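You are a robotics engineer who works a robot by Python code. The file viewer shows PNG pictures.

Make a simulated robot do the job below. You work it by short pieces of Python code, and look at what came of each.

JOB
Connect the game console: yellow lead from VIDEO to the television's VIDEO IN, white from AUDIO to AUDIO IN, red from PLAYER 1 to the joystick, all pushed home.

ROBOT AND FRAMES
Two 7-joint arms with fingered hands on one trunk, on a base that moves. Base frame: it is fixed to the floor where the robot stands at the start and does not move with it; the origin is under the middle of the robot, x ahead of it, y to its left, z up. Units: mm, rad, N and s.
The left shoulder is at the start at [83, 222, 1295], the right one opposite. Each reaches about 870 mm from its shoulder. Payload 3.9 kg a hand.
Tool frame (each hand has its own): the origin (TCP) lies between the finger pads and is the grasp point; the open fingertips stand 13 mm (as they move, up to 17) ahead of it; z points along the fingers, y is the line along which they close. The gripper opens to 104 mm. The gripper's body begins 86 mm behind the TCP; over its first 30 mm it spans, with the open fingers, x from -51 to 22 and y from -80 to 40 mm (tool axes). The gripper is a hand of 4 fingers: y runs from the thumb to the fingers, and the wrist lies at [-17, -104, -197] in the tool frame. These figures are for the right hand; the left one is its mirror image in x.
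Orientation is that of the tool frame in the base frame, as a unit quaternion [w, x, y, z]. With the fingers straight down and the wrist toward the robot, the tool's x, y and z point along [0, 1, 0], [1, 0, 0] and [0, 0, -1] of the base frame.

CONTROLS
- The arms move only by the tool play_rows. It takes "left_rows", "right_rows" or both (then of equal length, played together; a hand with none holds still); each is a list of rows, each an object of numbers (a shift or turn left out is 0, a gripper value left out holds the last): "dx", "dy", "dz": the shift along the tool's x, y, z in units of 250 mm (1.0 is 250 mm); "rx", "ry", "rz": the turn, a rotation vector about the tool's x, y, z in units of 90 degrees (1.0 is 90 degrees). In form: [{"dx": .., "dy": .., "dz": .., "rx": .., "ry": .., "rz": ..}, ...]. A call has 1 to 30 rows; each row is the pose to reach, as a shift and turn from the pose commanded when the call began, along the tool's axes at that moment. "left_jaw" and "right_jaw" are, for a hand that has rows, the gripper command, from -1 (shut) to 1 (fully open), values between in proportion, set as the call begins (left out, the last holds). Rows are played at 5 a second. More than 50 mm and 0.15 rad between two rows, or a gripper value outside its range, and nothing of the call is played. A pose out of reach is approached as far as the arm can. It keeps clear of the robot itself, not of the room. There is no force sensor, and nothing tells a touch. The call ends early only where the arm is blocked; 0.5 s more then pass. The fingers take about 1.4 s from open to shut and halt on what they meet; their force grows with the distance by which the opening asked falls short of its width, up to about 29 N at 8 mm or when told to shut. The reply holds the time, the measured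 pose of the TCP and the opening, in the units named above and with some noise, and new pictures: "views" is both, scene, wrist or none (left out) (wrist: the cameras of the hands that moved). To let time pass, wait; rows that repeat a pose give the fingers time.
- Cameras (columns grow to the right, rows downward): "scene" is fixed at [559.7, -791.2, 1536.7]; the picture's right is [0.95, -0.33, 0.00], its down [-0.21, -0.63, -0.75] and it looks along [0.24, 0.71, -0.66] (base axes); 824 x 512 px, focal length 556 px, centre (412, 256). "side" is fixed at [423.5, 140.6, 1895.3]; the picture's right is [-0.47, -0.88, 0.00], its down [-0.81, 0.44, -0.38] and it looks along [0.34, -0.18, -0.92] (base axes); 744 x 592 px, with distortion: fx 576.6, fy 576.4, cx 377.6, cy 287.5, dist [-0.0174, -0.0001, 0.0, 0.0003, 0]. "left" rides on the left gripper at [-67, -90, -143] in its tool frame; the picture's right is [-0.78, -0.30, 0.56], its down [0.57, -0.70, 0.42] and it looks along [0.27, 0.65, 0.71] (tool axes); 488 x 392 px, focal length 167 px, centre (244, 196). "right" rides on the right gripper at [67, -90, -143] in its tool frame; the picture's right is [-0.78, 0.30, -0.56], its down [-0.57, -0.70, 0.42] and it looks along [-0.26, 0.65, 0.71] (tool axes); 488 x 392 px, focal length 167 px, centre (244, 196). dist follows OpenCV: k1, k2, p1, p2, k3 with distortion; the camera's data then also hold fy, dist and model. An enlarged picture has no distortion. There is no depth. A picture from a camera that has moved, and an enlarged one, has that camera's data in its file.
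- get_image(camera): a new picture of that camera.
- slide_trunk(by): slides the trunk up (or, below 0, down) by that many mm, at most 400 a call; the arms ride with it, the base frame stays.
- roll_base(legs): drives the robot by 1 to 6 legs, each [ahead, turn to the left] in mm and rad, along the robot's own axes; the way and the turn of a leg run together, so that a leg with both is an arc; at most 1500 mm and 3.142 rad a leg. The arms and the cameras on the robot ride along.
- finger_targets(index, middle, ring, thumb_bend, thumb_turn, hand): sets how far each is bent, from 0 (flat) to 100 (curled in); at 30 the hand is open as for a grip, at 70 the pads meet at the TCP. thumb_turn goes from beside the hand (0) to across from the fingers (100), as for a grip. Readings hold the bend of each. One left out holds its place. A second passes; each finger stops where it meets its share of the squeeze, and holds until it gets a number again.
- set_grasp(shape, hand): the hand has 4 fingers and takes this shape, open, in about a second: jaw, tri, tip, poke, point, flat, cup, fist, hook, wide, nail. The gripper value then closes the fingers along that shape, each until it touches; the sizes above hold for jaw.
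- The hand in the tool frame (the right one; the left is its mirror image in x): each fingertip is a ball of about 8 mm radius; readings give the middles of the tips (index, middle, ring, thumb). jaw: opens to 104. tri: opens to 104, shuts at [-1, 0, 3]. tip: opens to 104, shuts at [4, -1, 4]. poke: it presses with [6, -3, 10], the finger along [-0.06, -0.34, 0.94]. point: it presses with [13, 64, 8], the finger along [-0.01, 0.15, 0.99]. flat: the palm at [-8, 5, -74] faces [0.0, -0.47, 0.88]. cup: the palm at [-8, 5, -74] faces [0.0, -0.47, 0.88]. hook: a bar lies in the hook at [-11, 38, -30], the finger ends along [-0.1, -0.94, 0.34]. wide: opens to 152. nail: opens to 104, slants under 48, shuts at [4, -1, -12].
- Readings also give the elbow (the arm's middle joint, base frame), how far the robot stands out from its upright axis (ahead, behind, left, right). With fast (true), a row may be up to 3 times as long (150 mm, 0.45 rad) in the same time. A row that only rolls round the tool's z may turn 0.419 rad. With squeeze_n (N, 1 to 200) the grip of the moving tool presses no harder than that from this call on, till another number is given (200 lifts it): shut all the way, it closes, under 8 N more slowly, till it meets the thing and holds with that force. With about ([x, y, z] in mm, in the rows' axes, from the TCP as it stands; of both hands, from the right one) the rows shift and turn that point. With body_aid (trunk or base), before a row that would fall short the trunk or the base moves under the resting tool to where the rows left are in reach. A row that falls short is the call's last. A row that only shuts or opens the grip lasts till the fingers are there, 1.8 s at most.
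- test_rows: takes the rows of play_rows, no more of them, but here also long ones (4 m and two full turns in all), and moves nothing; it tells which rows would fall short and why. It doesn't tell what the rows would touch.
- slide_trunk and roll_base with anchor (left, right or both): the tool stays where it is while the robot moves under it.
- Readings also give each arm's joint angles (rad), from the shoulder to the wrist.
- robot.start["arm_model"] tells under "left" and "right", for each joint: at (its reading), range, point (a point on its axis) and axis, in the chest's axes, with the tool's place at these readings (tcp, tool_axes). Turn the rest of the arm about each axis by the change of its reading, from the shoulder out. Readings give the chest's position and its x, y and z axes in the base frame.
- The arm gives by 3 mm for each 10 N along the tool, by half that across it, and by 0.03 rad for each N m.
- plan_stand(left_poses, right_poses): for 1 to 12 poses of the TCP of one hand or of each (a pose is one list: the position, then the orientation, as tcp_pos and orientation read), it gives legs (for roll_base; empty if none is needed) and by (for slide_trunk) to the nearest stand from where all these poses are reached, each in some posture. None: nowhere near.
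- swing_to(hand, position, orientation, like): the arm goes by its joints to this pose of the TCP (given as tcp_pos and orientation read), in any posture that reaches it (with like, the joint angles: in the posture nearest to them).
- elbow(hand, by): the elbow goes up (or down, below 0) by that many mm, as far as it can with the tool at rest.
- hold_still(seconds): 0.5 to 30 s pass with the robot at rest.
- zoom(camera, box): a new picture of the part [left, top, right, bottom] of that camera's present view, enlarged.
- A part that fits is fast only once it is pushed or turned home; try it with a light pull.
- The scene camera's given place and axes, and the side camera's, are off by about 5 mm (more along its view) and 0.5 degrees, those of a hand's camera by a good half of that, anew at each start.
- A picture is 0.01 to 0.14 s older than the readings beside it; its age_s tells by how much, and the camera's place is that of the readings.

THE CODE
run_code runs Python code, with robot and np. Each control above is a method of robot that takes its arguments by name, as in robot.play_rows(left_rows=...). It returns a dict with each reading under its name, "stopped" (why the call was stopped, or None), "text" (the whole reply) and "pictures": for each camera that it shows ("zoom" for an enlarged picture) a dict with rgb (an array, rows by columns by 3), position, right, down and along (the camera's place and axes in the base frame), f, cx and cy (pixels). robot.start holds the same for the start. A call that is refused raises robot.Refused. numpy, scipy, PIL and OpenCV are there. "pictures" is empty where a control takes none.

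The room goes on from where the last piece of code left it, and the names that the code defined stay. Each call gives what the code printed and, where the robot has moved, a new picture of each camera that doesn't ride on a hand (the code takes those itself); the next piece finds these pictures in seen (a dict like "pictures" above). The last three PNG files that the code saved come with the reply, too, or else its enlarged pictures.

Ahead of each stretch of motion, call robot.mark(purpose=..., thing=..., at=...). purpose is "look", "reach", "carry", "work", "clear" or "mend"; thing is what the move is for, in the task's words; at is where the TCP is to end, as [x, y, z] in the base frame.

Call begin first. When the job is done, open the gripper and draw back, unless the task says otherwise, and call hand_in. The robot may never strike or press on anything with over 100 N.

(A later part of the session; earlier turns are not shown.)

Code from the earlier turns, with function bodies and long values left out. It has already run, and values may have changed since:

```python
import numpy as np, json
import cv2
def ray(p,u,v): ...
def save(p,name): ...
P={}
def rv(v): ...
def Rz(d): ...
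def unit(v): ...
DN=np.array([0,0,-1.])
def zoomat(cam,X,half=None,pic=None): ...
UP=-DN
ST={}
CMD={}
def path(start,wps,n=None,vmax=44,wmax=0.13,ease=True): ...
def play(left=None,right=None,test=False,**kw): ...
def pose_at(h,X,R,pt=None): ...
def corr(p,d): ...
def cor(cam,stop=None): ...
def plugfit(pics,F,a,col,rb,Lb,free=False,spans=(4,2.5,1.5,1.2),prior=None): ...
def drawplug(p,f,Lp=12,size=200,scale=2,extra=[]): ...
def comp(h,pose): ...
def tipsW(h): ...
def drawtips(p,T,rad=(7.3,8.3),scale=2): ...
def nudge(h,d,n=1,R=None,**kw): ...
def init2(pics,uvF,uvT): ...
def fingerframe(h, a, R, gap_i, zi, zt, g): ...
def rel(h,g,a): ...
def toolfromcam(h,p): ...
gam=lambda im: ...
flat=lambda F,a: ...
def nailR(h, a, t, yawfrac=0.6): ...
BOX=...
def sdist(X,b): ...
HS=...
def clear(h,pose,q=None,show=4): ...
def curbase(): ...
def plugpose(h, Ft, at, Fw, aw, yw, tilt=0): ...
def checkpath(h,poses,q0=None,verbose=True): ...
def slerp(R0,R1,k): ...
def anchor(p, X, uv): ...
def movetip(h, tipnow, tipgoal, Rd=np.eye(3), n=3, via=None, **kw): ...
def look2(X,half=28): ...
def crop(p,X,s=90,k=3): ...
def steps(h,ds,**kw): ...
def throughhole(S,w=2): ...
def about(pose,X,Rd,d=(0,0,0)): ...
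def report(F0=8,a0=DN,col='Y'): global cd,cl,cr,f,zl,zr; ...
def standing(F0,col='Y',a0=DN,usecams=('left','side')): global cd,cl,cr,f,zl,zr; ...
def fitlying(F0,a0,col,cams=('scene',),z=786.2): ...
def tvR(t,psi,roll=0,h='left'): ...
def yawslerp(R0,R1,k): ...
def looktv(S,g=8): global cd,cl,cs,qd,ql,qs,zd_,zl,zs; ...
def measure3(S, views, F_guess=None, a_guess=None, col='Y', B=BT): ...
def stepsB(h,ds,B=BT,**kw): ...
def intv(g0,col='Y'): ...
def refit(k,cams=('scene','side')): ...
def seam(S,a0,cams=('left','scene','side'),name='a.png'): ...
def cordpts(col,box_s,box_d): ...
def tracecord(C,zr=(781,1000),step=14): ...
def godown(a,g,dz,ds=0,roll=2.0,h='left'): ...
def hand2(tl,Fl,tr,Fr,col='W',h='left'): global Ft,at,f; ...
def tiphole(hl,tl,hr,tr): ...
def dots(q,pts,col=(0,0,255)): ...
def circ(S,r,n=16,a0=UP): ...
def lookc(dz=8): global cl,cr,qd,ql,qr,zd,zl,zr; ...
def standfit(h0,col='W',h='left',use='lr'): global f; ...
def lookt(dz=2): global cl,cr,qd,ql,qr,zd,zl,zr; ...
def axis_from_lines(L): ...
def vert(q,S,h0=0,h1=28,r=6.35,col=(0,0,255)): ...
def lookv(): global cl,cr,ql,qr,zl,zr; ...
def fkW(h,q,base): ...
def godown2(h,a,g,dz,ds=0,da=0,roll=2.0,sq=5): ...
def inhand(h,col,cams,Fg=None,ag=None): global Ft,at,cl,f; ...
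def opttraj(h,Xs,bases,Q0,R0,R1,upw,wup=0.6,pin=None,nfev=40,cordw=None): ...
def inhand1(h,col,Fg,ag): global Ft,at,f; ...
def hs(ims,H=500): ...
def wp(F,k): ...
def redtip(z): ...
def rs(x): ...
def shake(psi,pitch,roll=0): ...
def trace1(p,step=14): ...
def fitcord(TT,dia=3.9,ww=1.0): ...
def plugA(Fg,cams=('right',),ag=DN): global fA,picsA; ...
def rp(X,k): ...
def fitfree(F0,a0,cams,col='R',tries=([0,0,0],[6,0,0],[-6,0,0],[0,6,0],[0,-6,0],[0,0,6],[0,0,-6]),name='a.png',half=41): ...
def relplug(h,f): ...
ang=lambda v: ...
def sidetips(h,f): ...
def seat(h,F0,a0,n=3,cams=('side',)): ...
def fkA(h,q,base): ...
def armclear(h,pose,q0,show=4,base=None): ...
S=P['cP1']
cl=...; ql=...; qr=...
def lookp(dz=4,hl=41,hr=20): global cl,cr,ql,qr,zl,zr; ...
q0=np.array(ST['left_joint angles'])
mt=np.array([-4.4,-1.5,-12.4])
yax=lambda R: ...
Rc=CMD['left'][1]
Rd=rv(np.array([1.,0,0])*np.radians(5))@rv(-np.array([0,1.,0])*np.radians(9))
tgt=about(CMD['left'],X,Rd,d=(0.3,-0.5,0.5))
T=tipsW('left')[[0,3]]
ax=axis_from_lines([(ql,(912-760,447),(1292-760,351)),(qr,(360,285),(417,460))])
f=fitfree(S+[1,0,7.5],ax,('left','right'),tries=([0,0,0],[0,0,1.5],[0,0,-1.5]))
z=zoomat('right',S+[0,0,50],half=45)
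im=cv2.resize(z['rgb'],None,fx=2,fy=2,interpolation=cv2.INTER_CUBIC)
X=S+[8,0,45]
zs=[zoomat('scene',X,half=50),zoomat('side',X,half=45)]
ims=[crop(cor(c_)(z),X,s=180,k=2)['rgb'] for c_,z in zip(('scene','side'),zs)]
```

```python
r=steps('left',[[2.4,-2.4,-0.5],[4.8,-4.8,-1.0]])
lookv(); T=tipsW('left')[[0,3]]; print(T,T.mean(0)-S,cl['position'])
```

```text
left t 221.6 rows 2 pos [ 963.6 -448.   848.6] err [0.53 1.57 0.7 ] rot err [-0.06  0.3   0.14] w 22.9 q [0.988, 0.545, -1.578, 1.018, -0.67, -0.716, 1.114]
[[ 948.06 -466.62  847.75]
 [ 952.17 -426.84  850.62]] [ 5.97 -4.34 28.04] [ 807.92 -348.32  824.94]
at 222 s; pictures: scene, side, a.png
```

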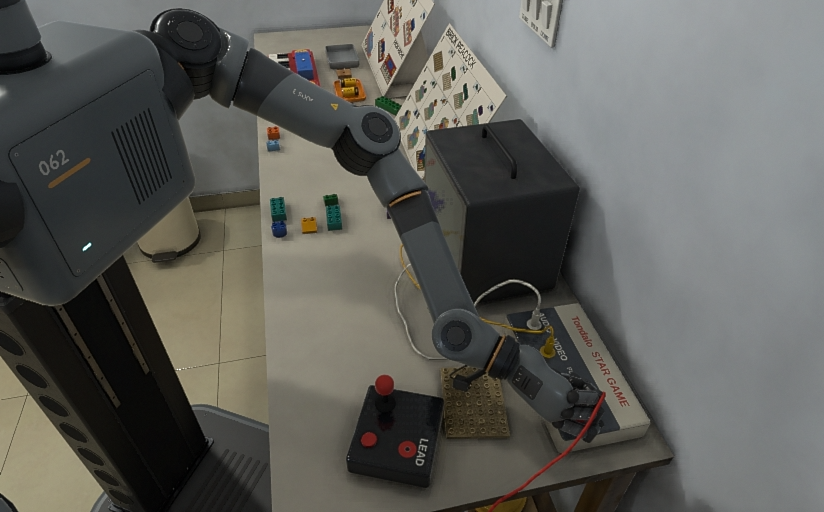

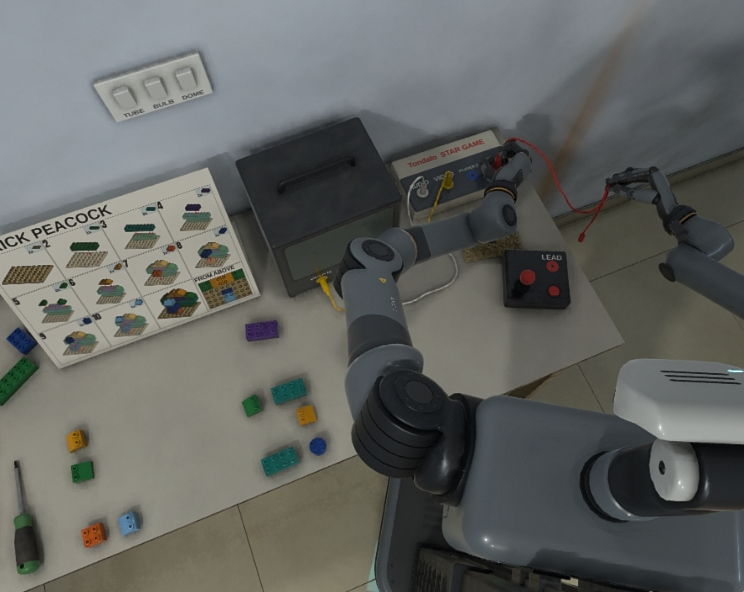

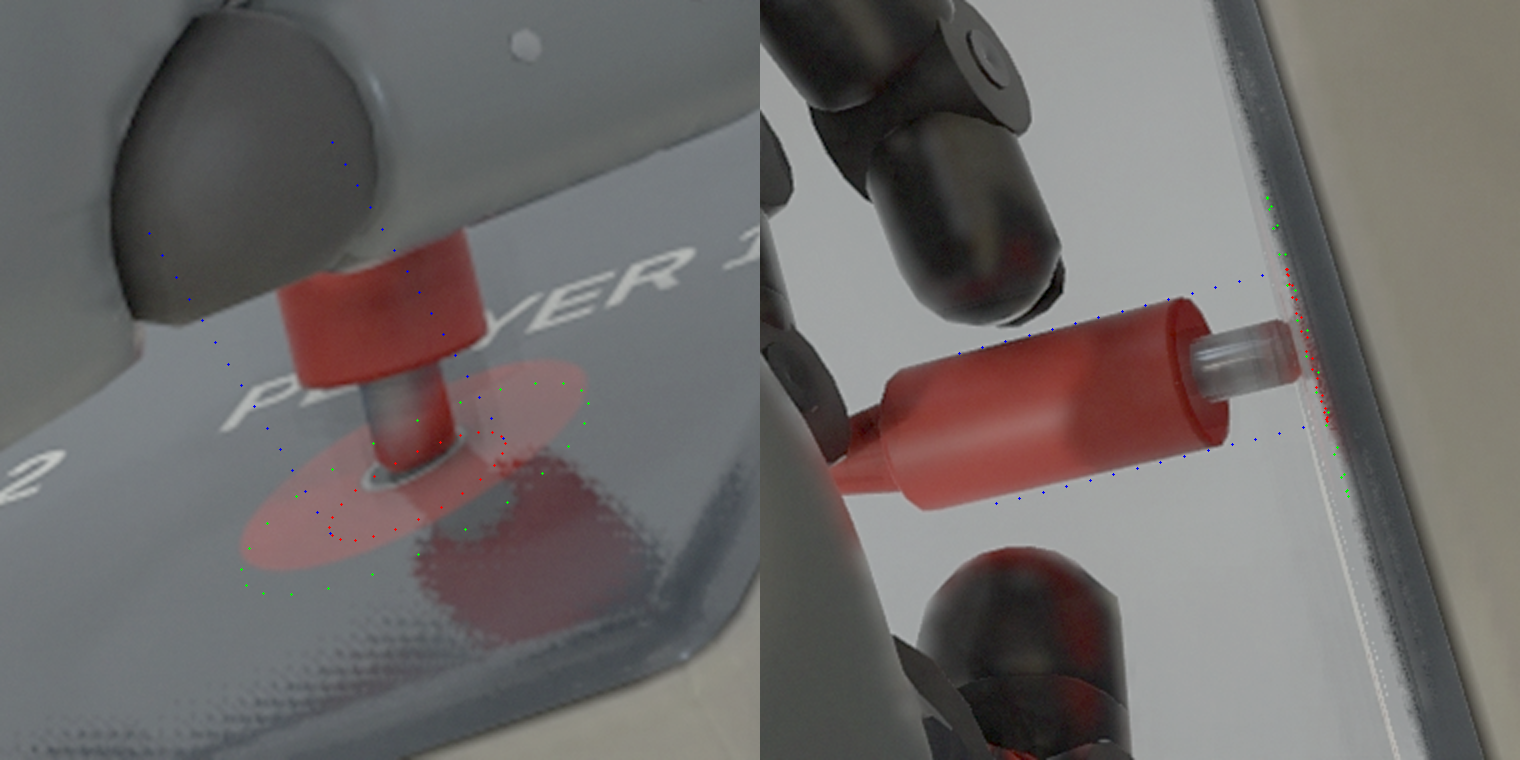

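```python
ax=axis_from_lines([(ql,(905-760,440),(1295-760,351)),(qr,(372,258),(417,460))]); print('axis',ax,np.degrees(np.arcsin(-ax[:2])))
r=steps('left',[[0,0,0]],left_jaw=-1,squeeze_n=5)
lookv(); T=tipsW('left')[[0,3]]; print(T,T.mean(0)-S,cl['position'])
```

```text
axis [-0.22  0.18 -0.96] [ 12.45 -10.12]
left t 223.1 rows 1 pos [ 963.3 -448.1  849. ] err [0.23 1.47 1.1 ] rot err [-0.22  0.3   0.17] w 9.0 q [0.988, 0.545, -1.578, 1.019, -0.67, -0.716, 1.114]
[[ 948.2  -456.59  847.06]
 [ 950.96 -431.44  850.43]] [ 5.43 -1.62 27.61] [ 807.72 -348.42  825.24]
at 223 s; pictures: scene, side, a.png
```

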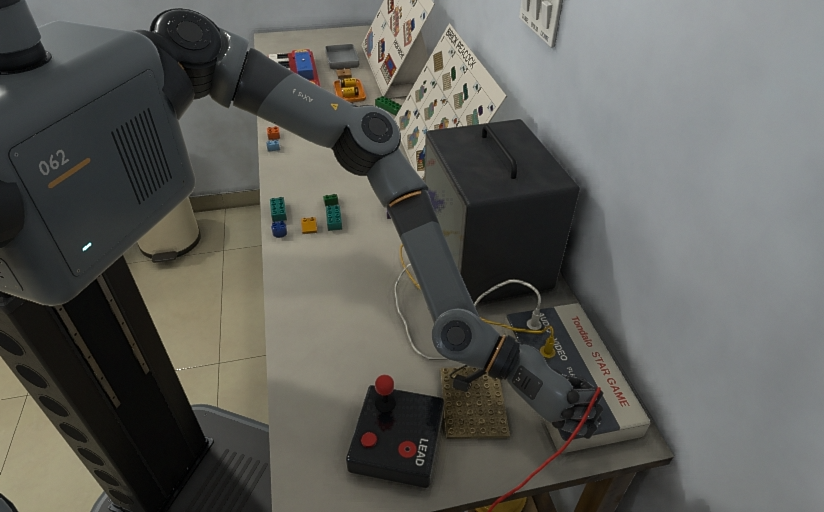

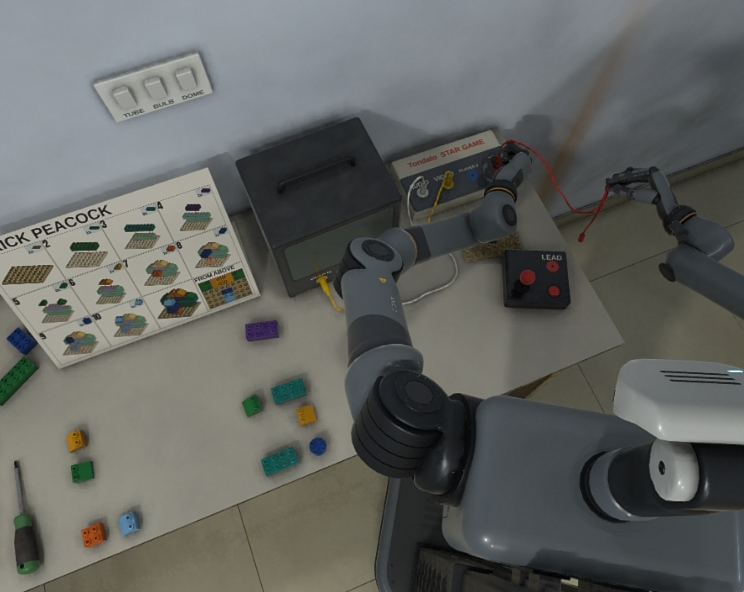

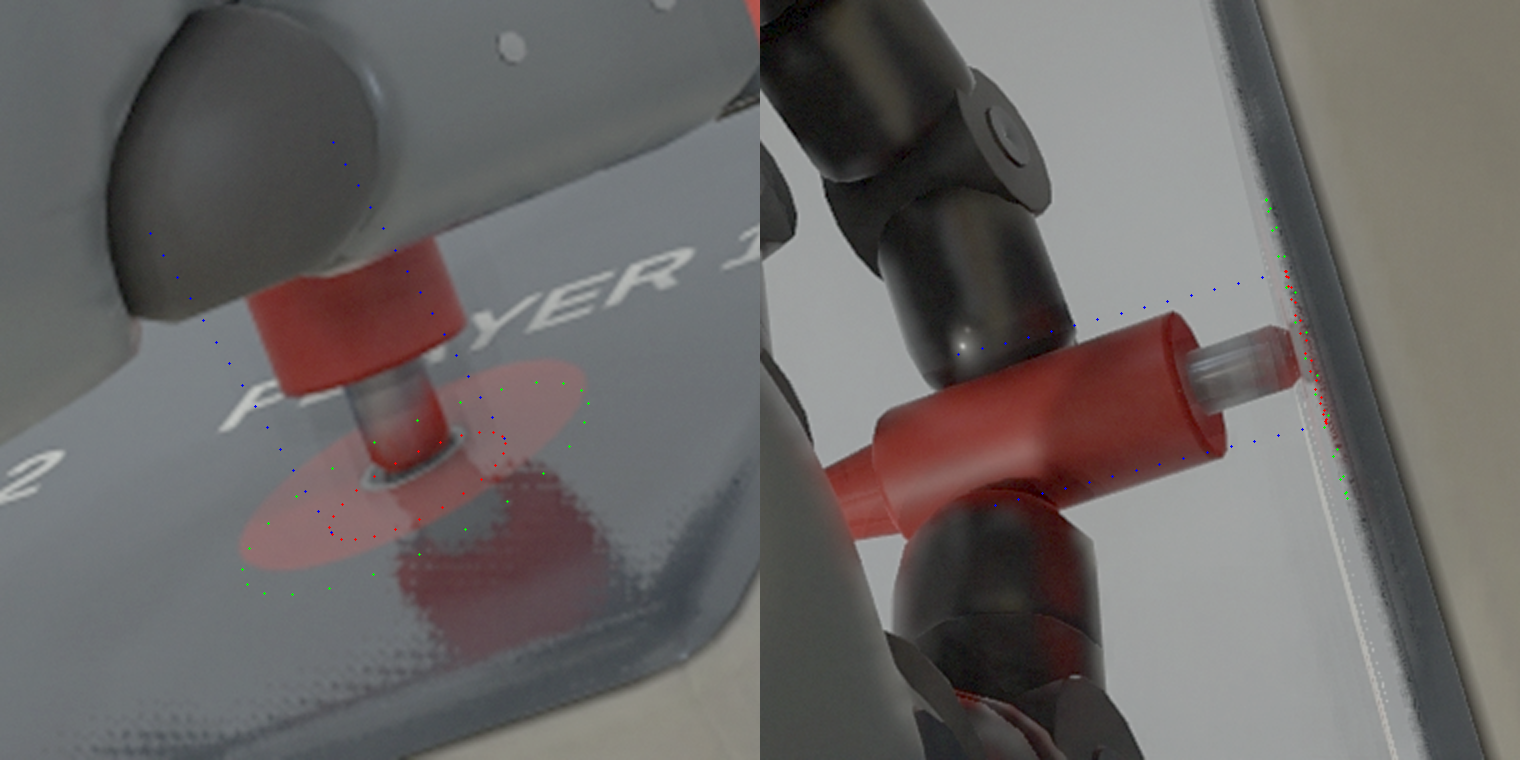

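```python
ax=axis_from_lines([(ql,(895-760,478),(1295-760,356)),(qr,(342,262),(410,462))]); print('axis',ax,np.degrees(np.arcsin(-ax[:2])))
robot.mark(purpose='work',thing='red plug into PLAYER 1',at=[958,-445,838])
d=ax*28; print(d)
r=steps('left',[[-0.3,0,-1.4],[d[0]*0.5,d[1]*0.5,-2.0],[d[0],d[1],-2.2]])
lookv(); T=tipsW('left')[[0,3]]; print(T,T.mean(0)-S,cl['position'])
```

```text
axis [-0.21  0.09 -0.97] [12.06 -4.89]
[ -5.85   2.39 -27.28]
left t 224.2 rows 3 pos [ 958.3 -445.7  847.2] err [1.08 1.48 1.5 ] rot err [-0.22  0.3   0.17] w 8.5 q [0.979, 0.55, -1.576, 1.038, -0.67, -0.73, 1.107]
[[ 943.2  -454.19  845.26]
 [ 946.15 -429.23  850.  ]] [ 0.52  0.68 26.49] [ 802.52 -346.43  823.64]
at 224 s; pictures: scene, side, a.png
```

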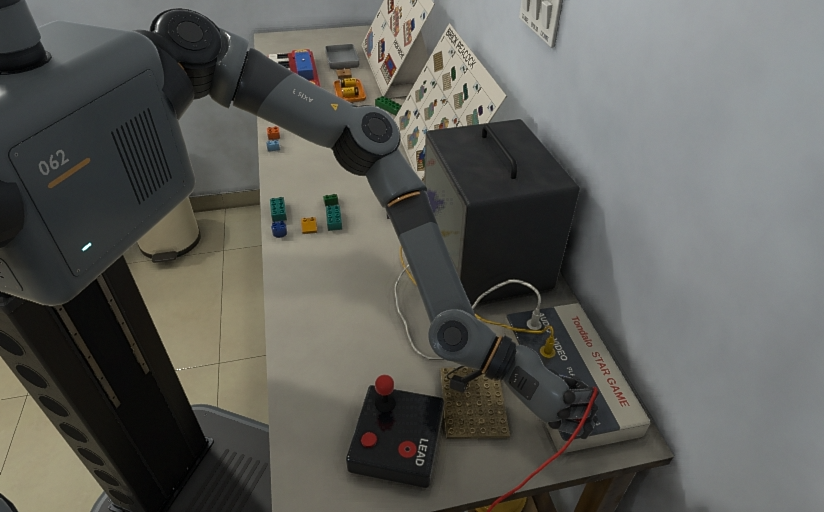

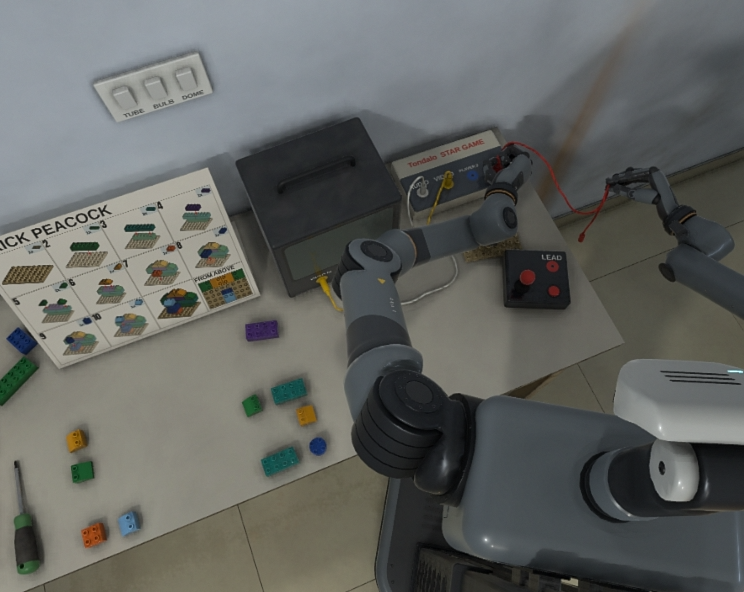

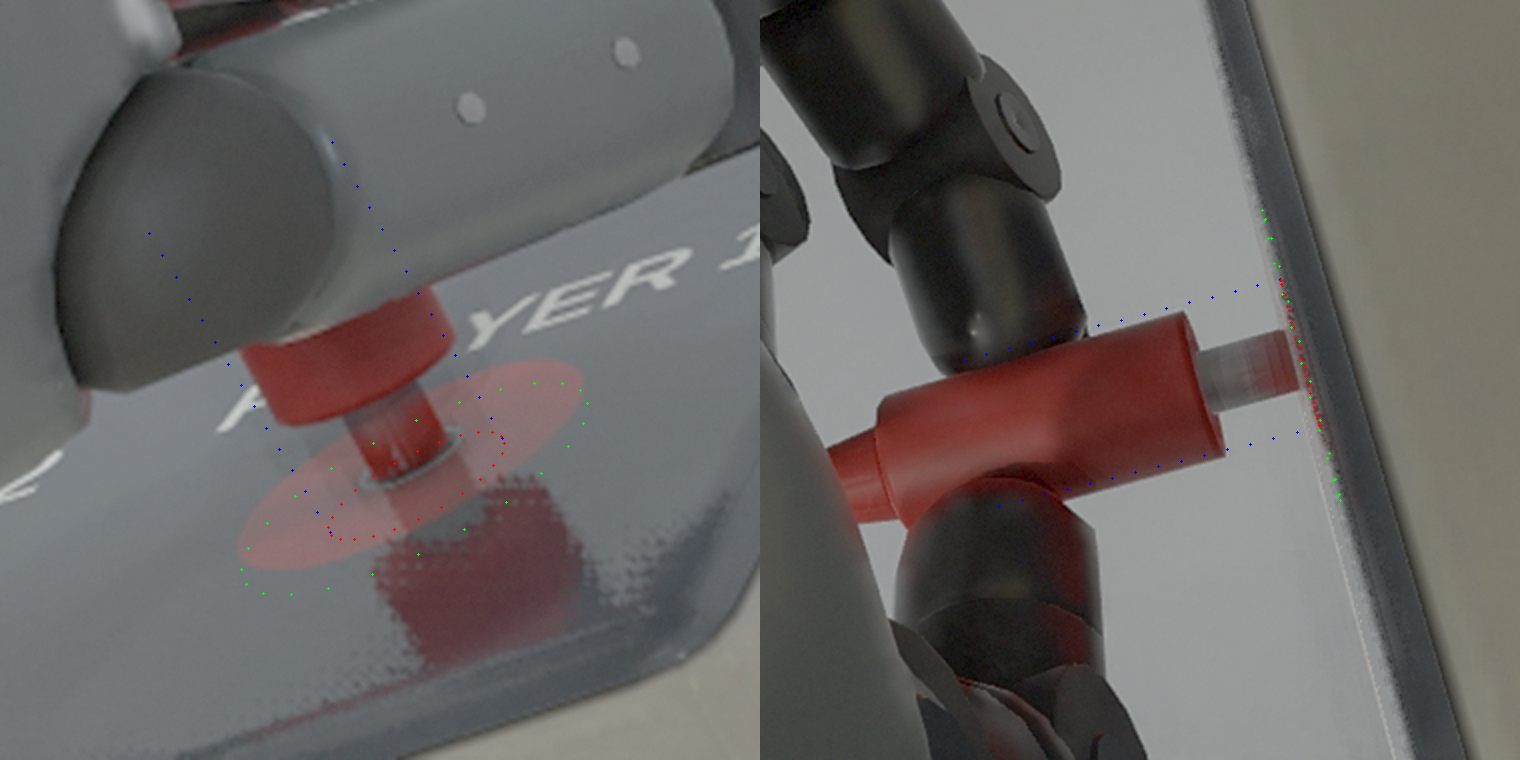

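```python
ax=axis_from_lines([(ql,(897-760,463),(1293-760,360)),(qr,(335,316),(410,462))]); print('axis',ax,np.degrees(np.arcsin(-ax[:2])))
r=steps('left',[[-0.8,0.3,-0.6],[-0.8,1.0,-2.2],[-0.3,1.8,-4.0],[0.3,2.5,-6.0],[0.8,3.2,-8]],left_jaw=-1,squeeze_n=22)
lookv(); T=tipsW('left')[[0,3]]; print(T,T.mean(0)-S,cl['position'])
```

```text
axis [-0.05  0.03 -1.  ] [ 3.04 -1.45]
left t 225.5 rows 5 pos [ 956.1 -445.4  843.3] err [-1.92 -1.42  5.6 ] rot err [-0.08 -0.11  0.17] w 6.5 q [0.972, 0.539, -1.576, 1.019, -0.691, -0.731, 1.119]
[[ 941.02 -453.89  841.23]
 [ 944.33 -430.31  847.81]] [-1.48  0.29 23.38] [ 801.23 -347.73  817.51]
at 225 s; pictures: scene, side, a.png
```

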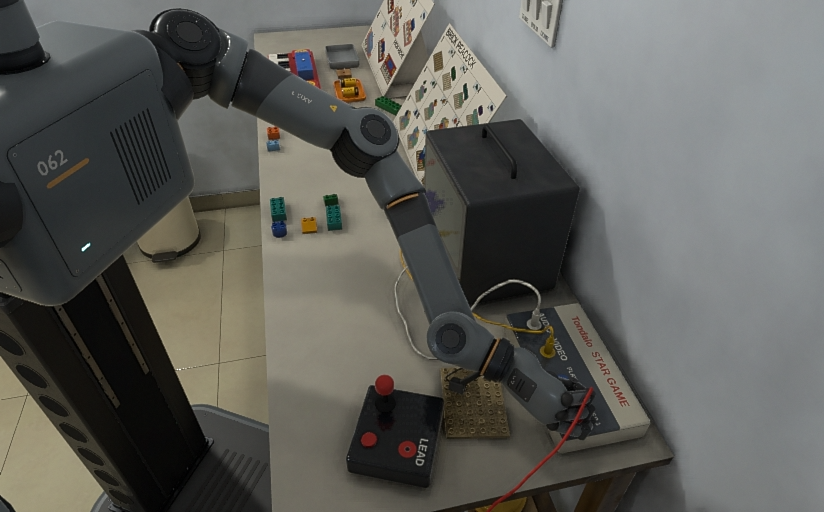

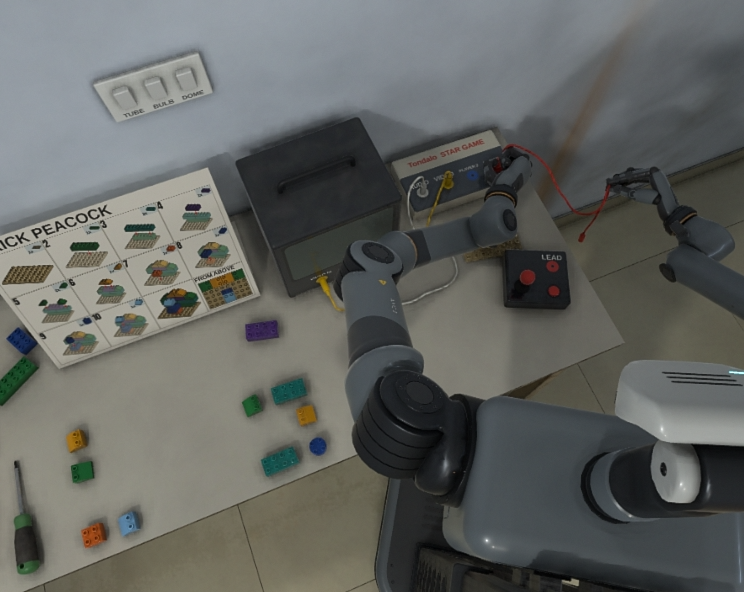

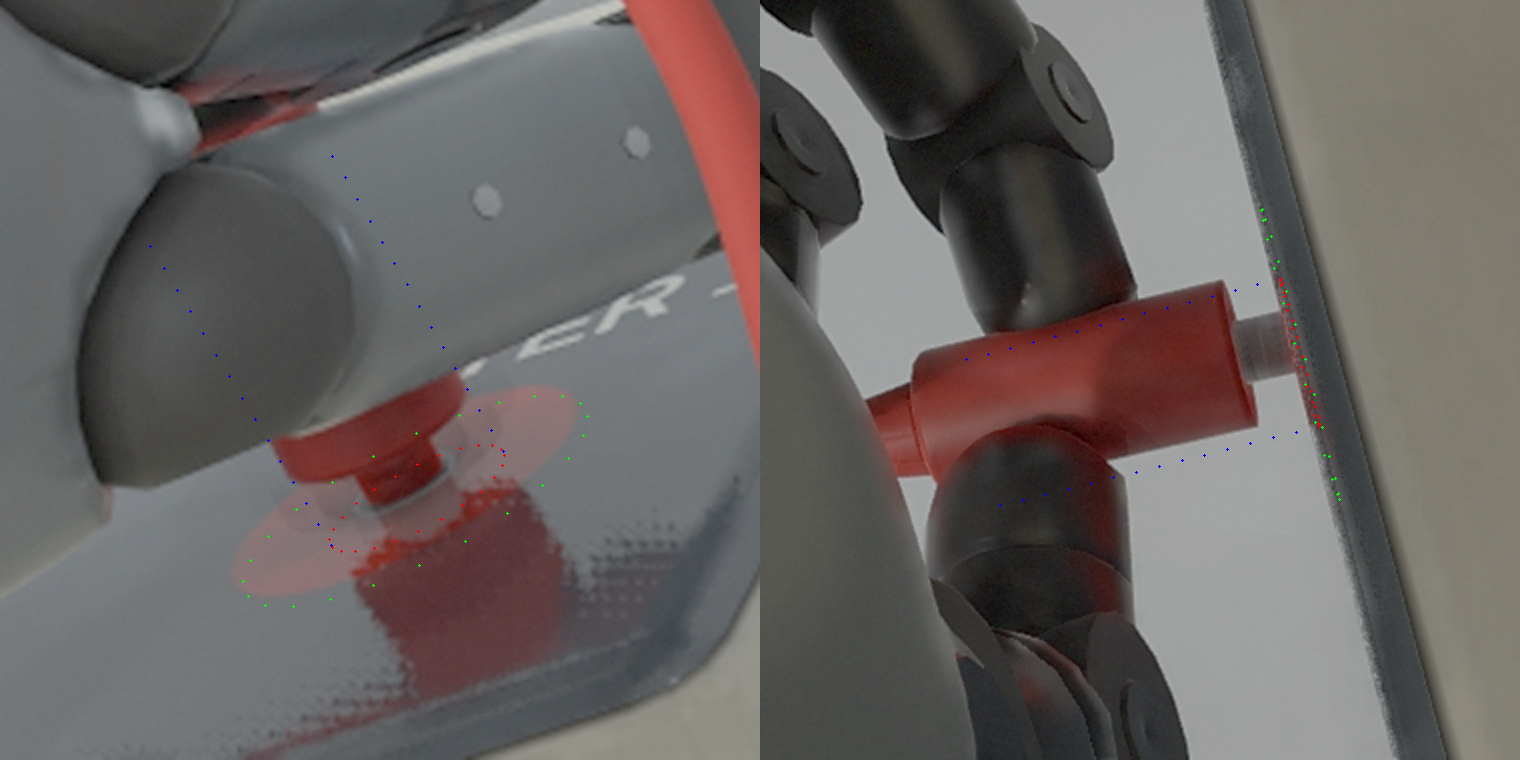

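```python
c=CMD['left']; X=c[0]+c[1]@mt
ps=[about(c,X,rv(np.array([0,1.,0])*np.radians(1.6*k)),d=np.array([1.6,2.8,-8.0])*k) for k in(0.3,0.55,0.8,1)]
r=play(left=ps)
lookv(); T=tipsW('left')[[0,3]]; print(T,T.mean(0)-S,cl['position'])
```

```text
left t 226.4 rows 4 pos [ 956.9 -444.5  838.2] err [-2.71 -3.32  8.86] rot err [-0.54 -0.34  0.42] w 6.5 q [0.963, 0.534, -1.571, 1.005, -0.696, -0.716, 1.143]
[[ 941.81 -453.06  836.56]
 [ 944.88 -430.14  842.11]] [-0.81  0.79 18.2 ] [ 800.8  -346.24  815.08]
at 226 s; pictures: scene, side, a.png
```

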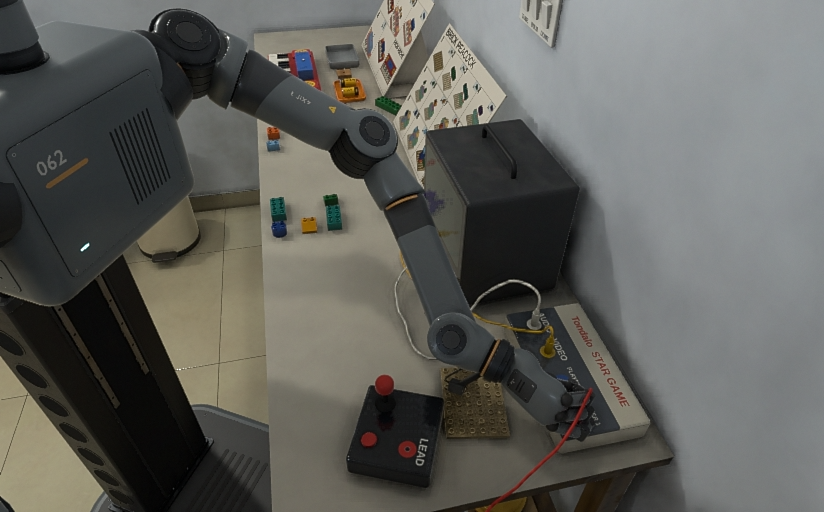

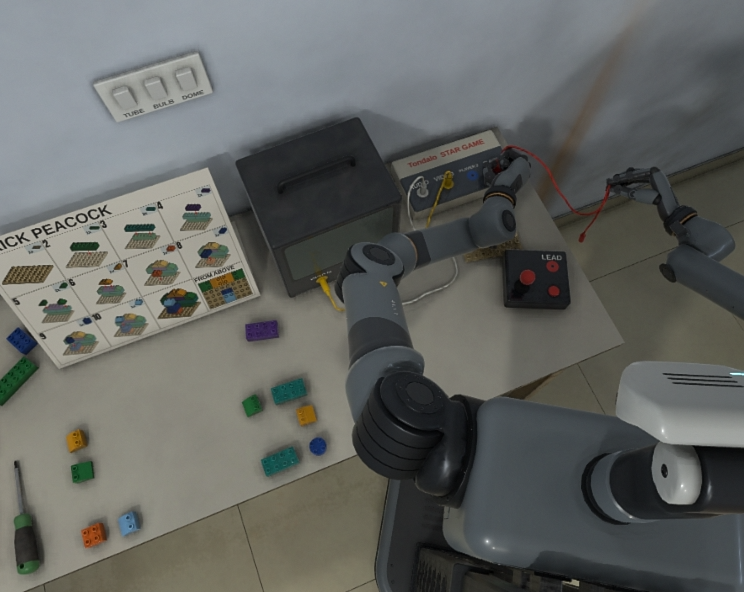

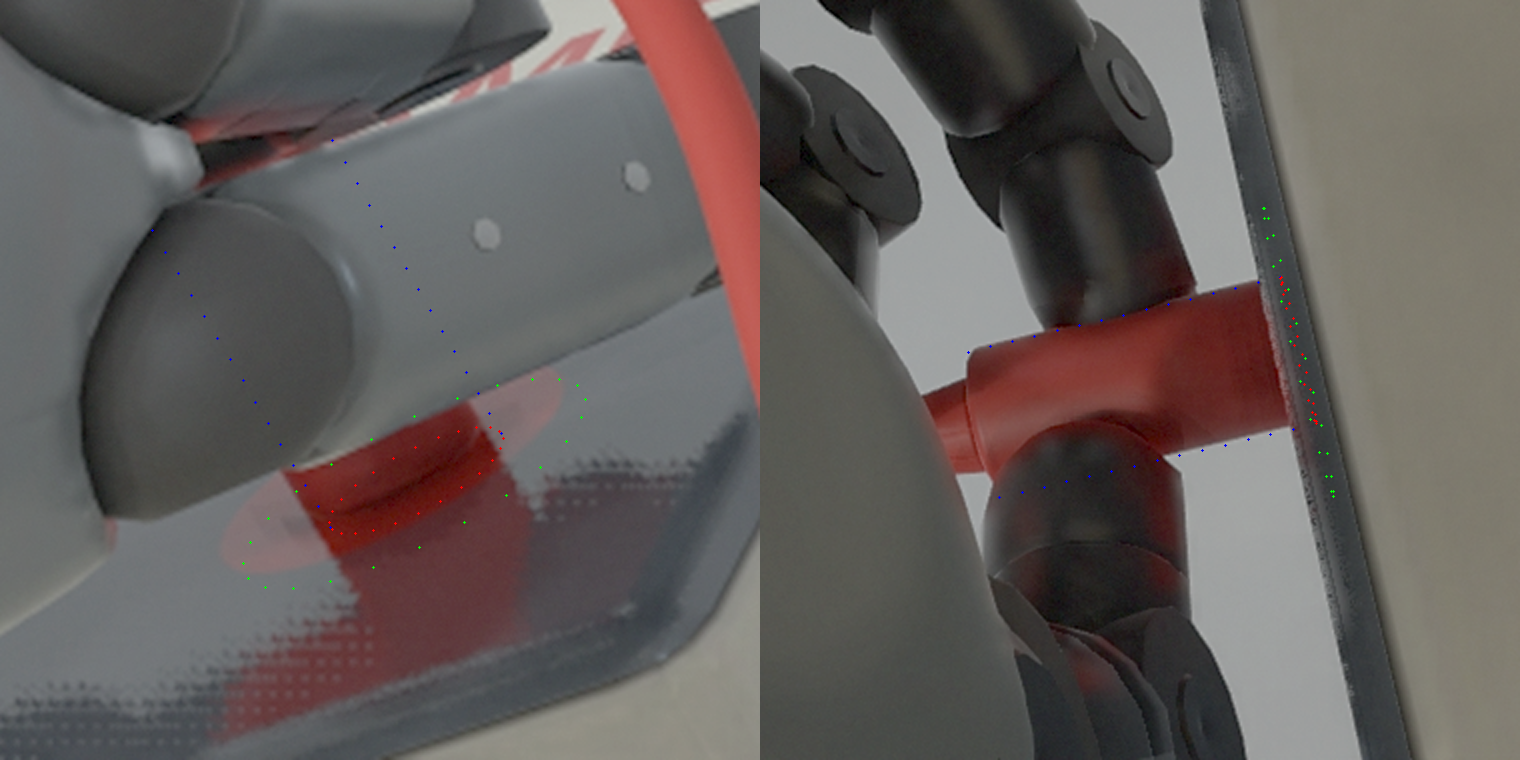

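```python
r=steps('left',[[0.3,0.6,-1.2],[0.5,1.0,-2.0]])
zr=zoomat('right',S+[0,0,2],half=14); a1=crop(cor('right')(zr),S,s=190,k=2)['rgb']
r=steps('left',[[-1.6,-2.6,5],[-3.2,-5.3,10]],left_jaw=-1,squeeze_n=3)
r=steps('left',[[0,-0.8,3],[-0.5,-1.6,6]])
zr=zoomat('right',S+[0,0,2],half=14); a2=crop(cor('right')(zr),S,s=190,k=2)['rgb']
zl=zoomat('left',S+[0,0,14],half=41); a3=crop(cor('left')(zl),S+[0,0,14],s=190,k=2)['rgb']
save(np.hstack([cv2.resize(a,(520,520)) for a in(a1,a2,a3)]),'a.png')
```

```text
left t 227.0 rows 2 pos [ 956.1 -444.7  837.9] err [-4.01 -4.52 10.56] rot err [-0.63 -0.34  0.36] w 6.5 q [0.962, 0.534, -1.569, 1.002, -0.702, -0.714, 1.148]
left t 228.0 rows 2 pos [ 954.8 -444.3  838.6] err [-2.11  1.18  1.26] rot err [-0.06  0.02 -0.13] w 6.0 q [0.965, 0.543, -1.566, 1.025, -0.682, -0.709, 1.119]
left t 228.9 rows 2 pos [ 956.  -446.3  842.3] err [-0.41  0.78 -1.04] rot err [-0.02 -0.07  0.04] w 5.4 q [0.969, 0.548, -1.562, 1.035, -0.672, -0.71, 1.107]
at 229 s; pictures: scene, side, a.png
```

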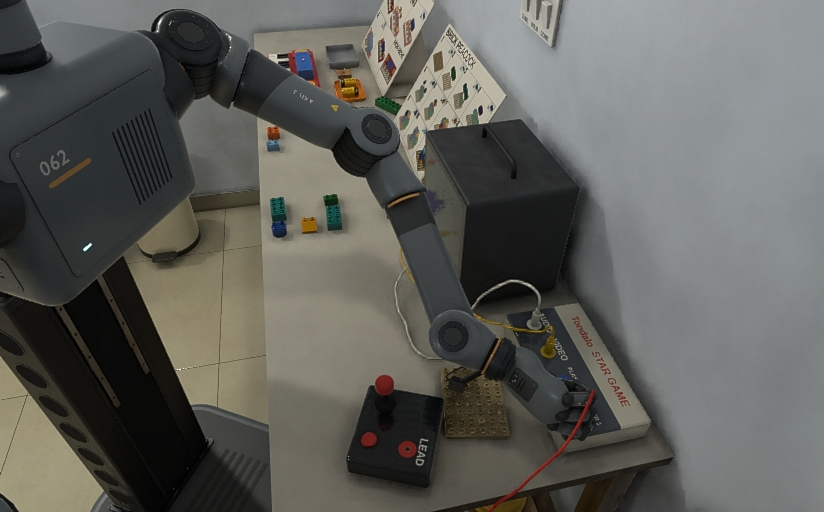

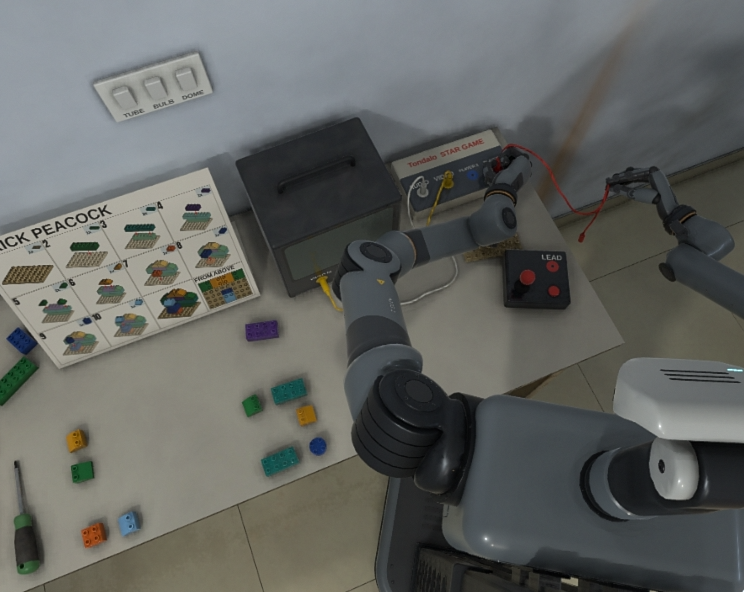

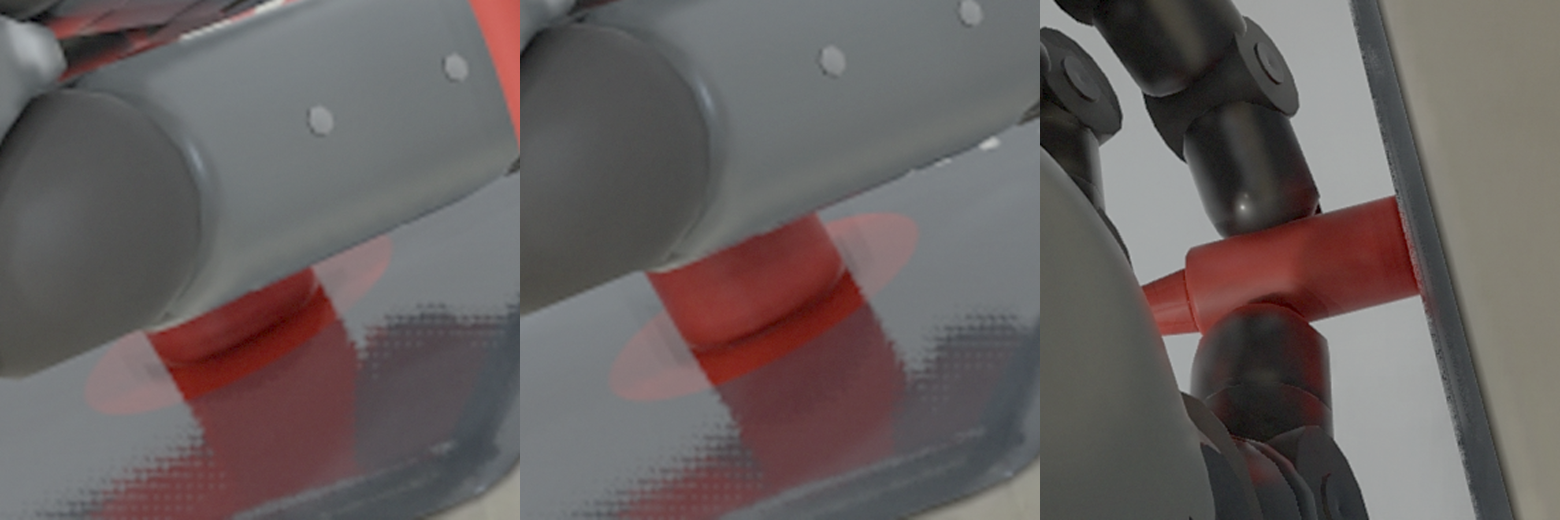

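```python
print(P['joy'],P['joy0'],{k:v for k,v in P.items()})
print(BOX.keys())
X=np.array([700,-380,815.])
z=zoomat('scene',X,half=110); save(cv2.resize(z['rgb'],None,fx=1.5,fy=1.5,interpolation=cv2.INTER_CUBIC),'a.png')
z2=zoomat('side',np.array([770,-600,800.]),half=80); save(cv2.resize(z2['rgb'],None,fx=1.3,fy=1.3,interpolation=cv2.INTER_CUBIC),'b.png')
g=robot.get_image(camera='right')['pictures']['right']; save(cv2.resize(g['rgb'],None,fx=2,fy=2,interpolation=cv2.INTER_CUBIC),'c.png'); print(CMD['right'],ST['right_joint angles'])
```

```text
[ 686.12 -413.41  819.9 ] [ 656.48 -408.85  820.11] {'tvV': array([883.61,  19.3 , 817.14]), 'tvA': array([879.34, -45.52, 817.12]), 'tvP': array([ 874.98, -110.26,  817.14]), 'cA': array([ 964.78, -263.99,  821.24]), 'cV': array([ 957.85, -323.51,  821.23]), 'cP2': array([ 950.97, -382.86,  821.34]), 'cP1': array([ 944.15, -442.39,  821.14]), 'joy': array([ 686.12, -413.41,  819.9 ]), 'ball': array([ 622.31, -334.92,  867.04]), 'btn': array([ 602.34, -395.89,  821.92]), 'Yfar_tip': array([ 709.3 , -286.91,  786.03]), 'Yfar_tail': array([ 716.58, -235.81,  788.08]), 'Ynear_tip': array([ 661.6 , -279.8 ,  785.73]), 'Ynear_tail': array([ 668.74, -229.22,  788.11]), 'Wfar_tip': array([ 590.48, -175.25,  786.28]), 'Wfar_tail': array([ 596.79, -124.07,  788.16]), 'Wnear_tip': array([ 542.58, -169.53,  786.06]), 'Wnear_tail': array([ 548.87, -118.55,  788.43]), 'RL_tip': array([905.95, 367.43, 785.45]), 'RL_tail': array([860.33, 380.59, 785.09]), 'RR_tip': array([892.72, 320.66, 785.86]), 'RR_tail': array([847.09, 334.03, 785.36]), 'plate_stud': array([ 741.27, -389.73,  789.75]), 'joy0': array([ 656.48, -408.85,  820.11])}
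dict_keys(['table', 'console', 'tv', 'joy', 'ball', 'plate', 'wall', 'yplug', 'wplug'])
(array([ 775., -612.,  865.]), array([[ 0.14,  0.71,  0.69],
       [ 0.58, -0.63,  0.52],
       [ 0.8 ,  0.32, -0.5 ]])) [0.916, 0.874, -1.503, 1.223, 1.141, 0.445, 1.18]
at 229 s; pictures: a.png, b.png, c.png
```

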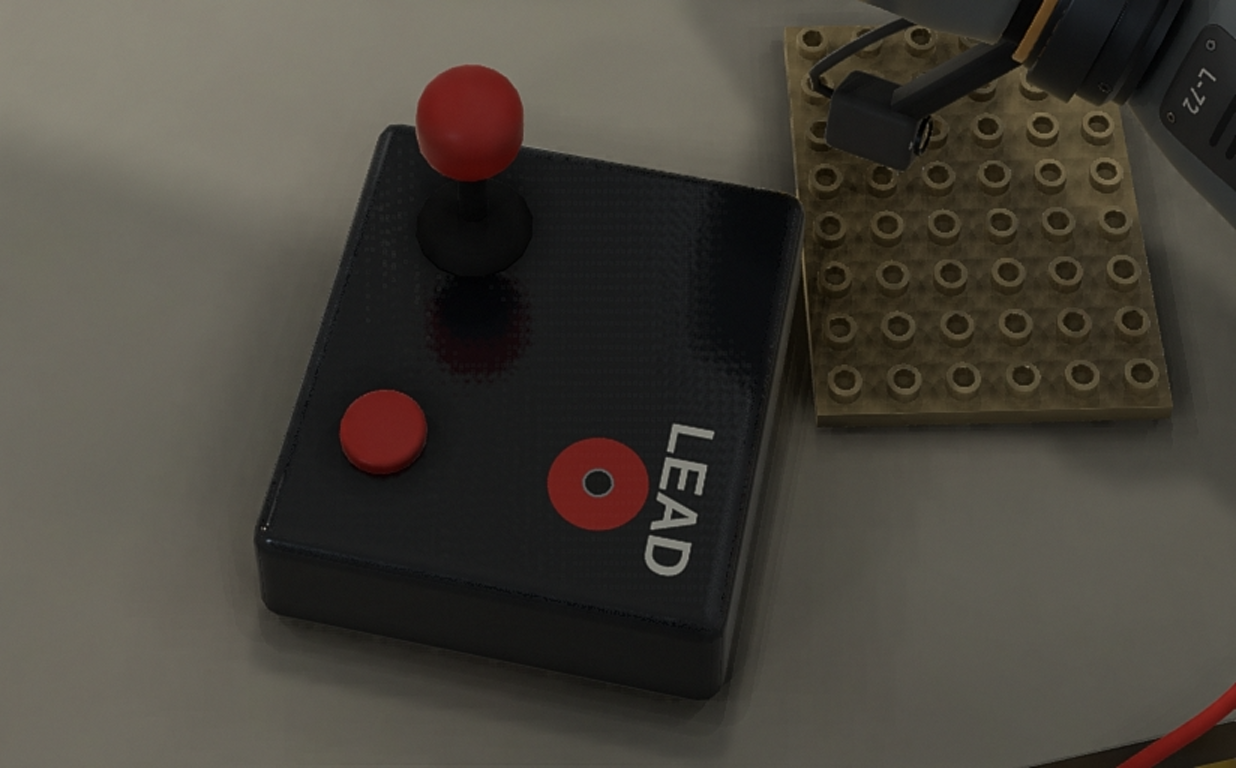

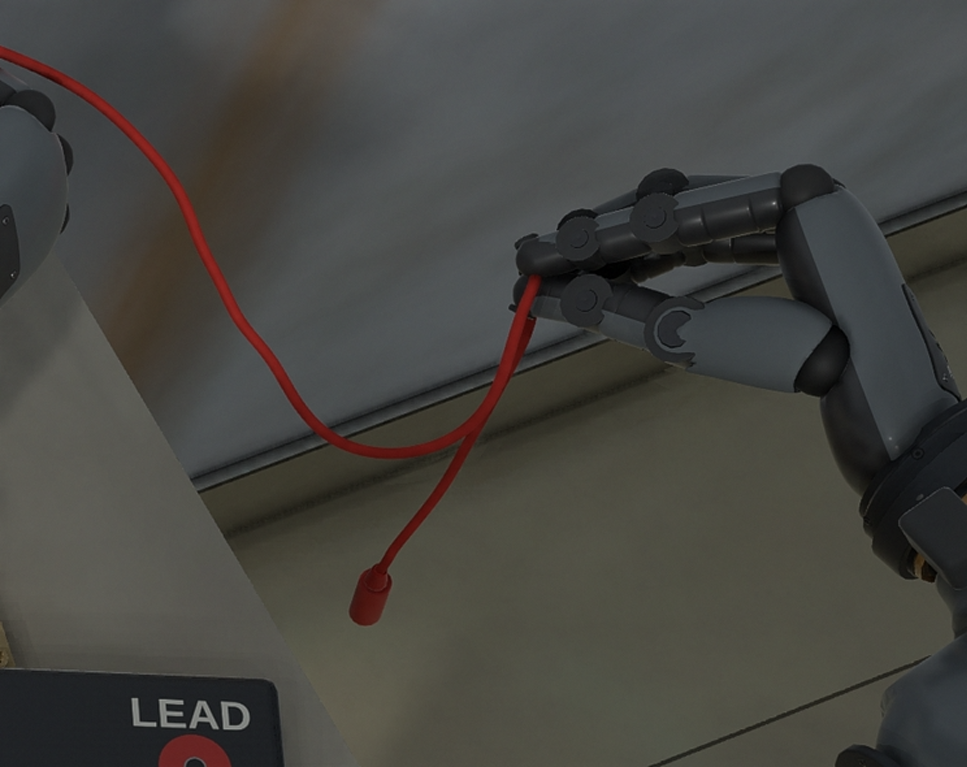

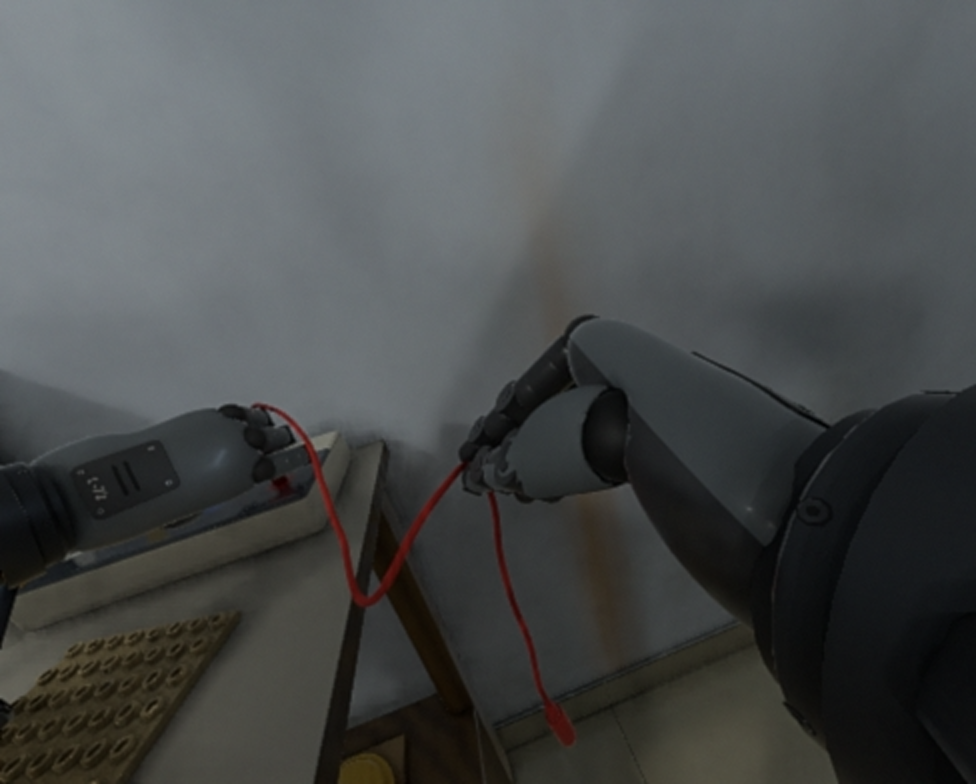

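```python
zc=cor('scene')(z)
def oz(p,uv,zz):
    o,d=ray(p,*uv); return o+d*(zz-o[2])/d[2]
cs=[oz(zc,(u/1.5,v/1.5),818) for u,v in((805,197),(724,636),(253,538),(384,122))]; print(np.array(cs)); print('socket',oz(zc,(598/1.5,483/1.5),820),'btn',oz(zc,(384/1.5,429/1.5),826))
pl=[oz(zc,(u/1.5,v/1.5),789.5) for u,v in((817,416),(1171,406),(783,28))]; print(np.array(pl))
cj=np.mean(cs,0); uj=unit(cs[0]+cs[1]-cs[2]-cs[3]); vj=np.cross(UP,uj); print(cj,np.degrees(np.arctan2(uj[1],uj[0])),np.linalg.norm(cs[0]-cs[1]),np.linalg.norm(cs[1]-cs[2]))
BOX['rplug']=(np.array([944.,-442.]),(0),[6.4,6.4],[821,850]); BOX['btn']=(np.array([639.,-385.]),0,[11,11],[780,828])
print(BOX['joy'],BOX['yplug'])
```

```text
[[ 766.23 -350.88  818.  ]
 [ 702.79 -460.17  818.  ]
 [ 601.11 -399.45  818.  ]
 [ 664.54 -291.3   818.  ]]
socket [ 686.22 -413.67  820.  ] btn [ 638.78 -385.8   826.  ]
[[ 752.8  -397.75  789.5 ]
 [ 843.32 -425.    789.5 ]
 [ 789.42 -276.8   789.5 ]]
[ 683.67 -375.45  818.  ] -30.604939449258925 126.37006620794696 118.43422001146786
([685.1617682484417, -372.90212783613845], np.float64(-31.078386316742268), [59, 64], [779.8, 820]) ([956.4, -325.1], 0, [6.4, 6.4], [821, 862])
at 229 s; pictures: none, as the robot has not moved
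```

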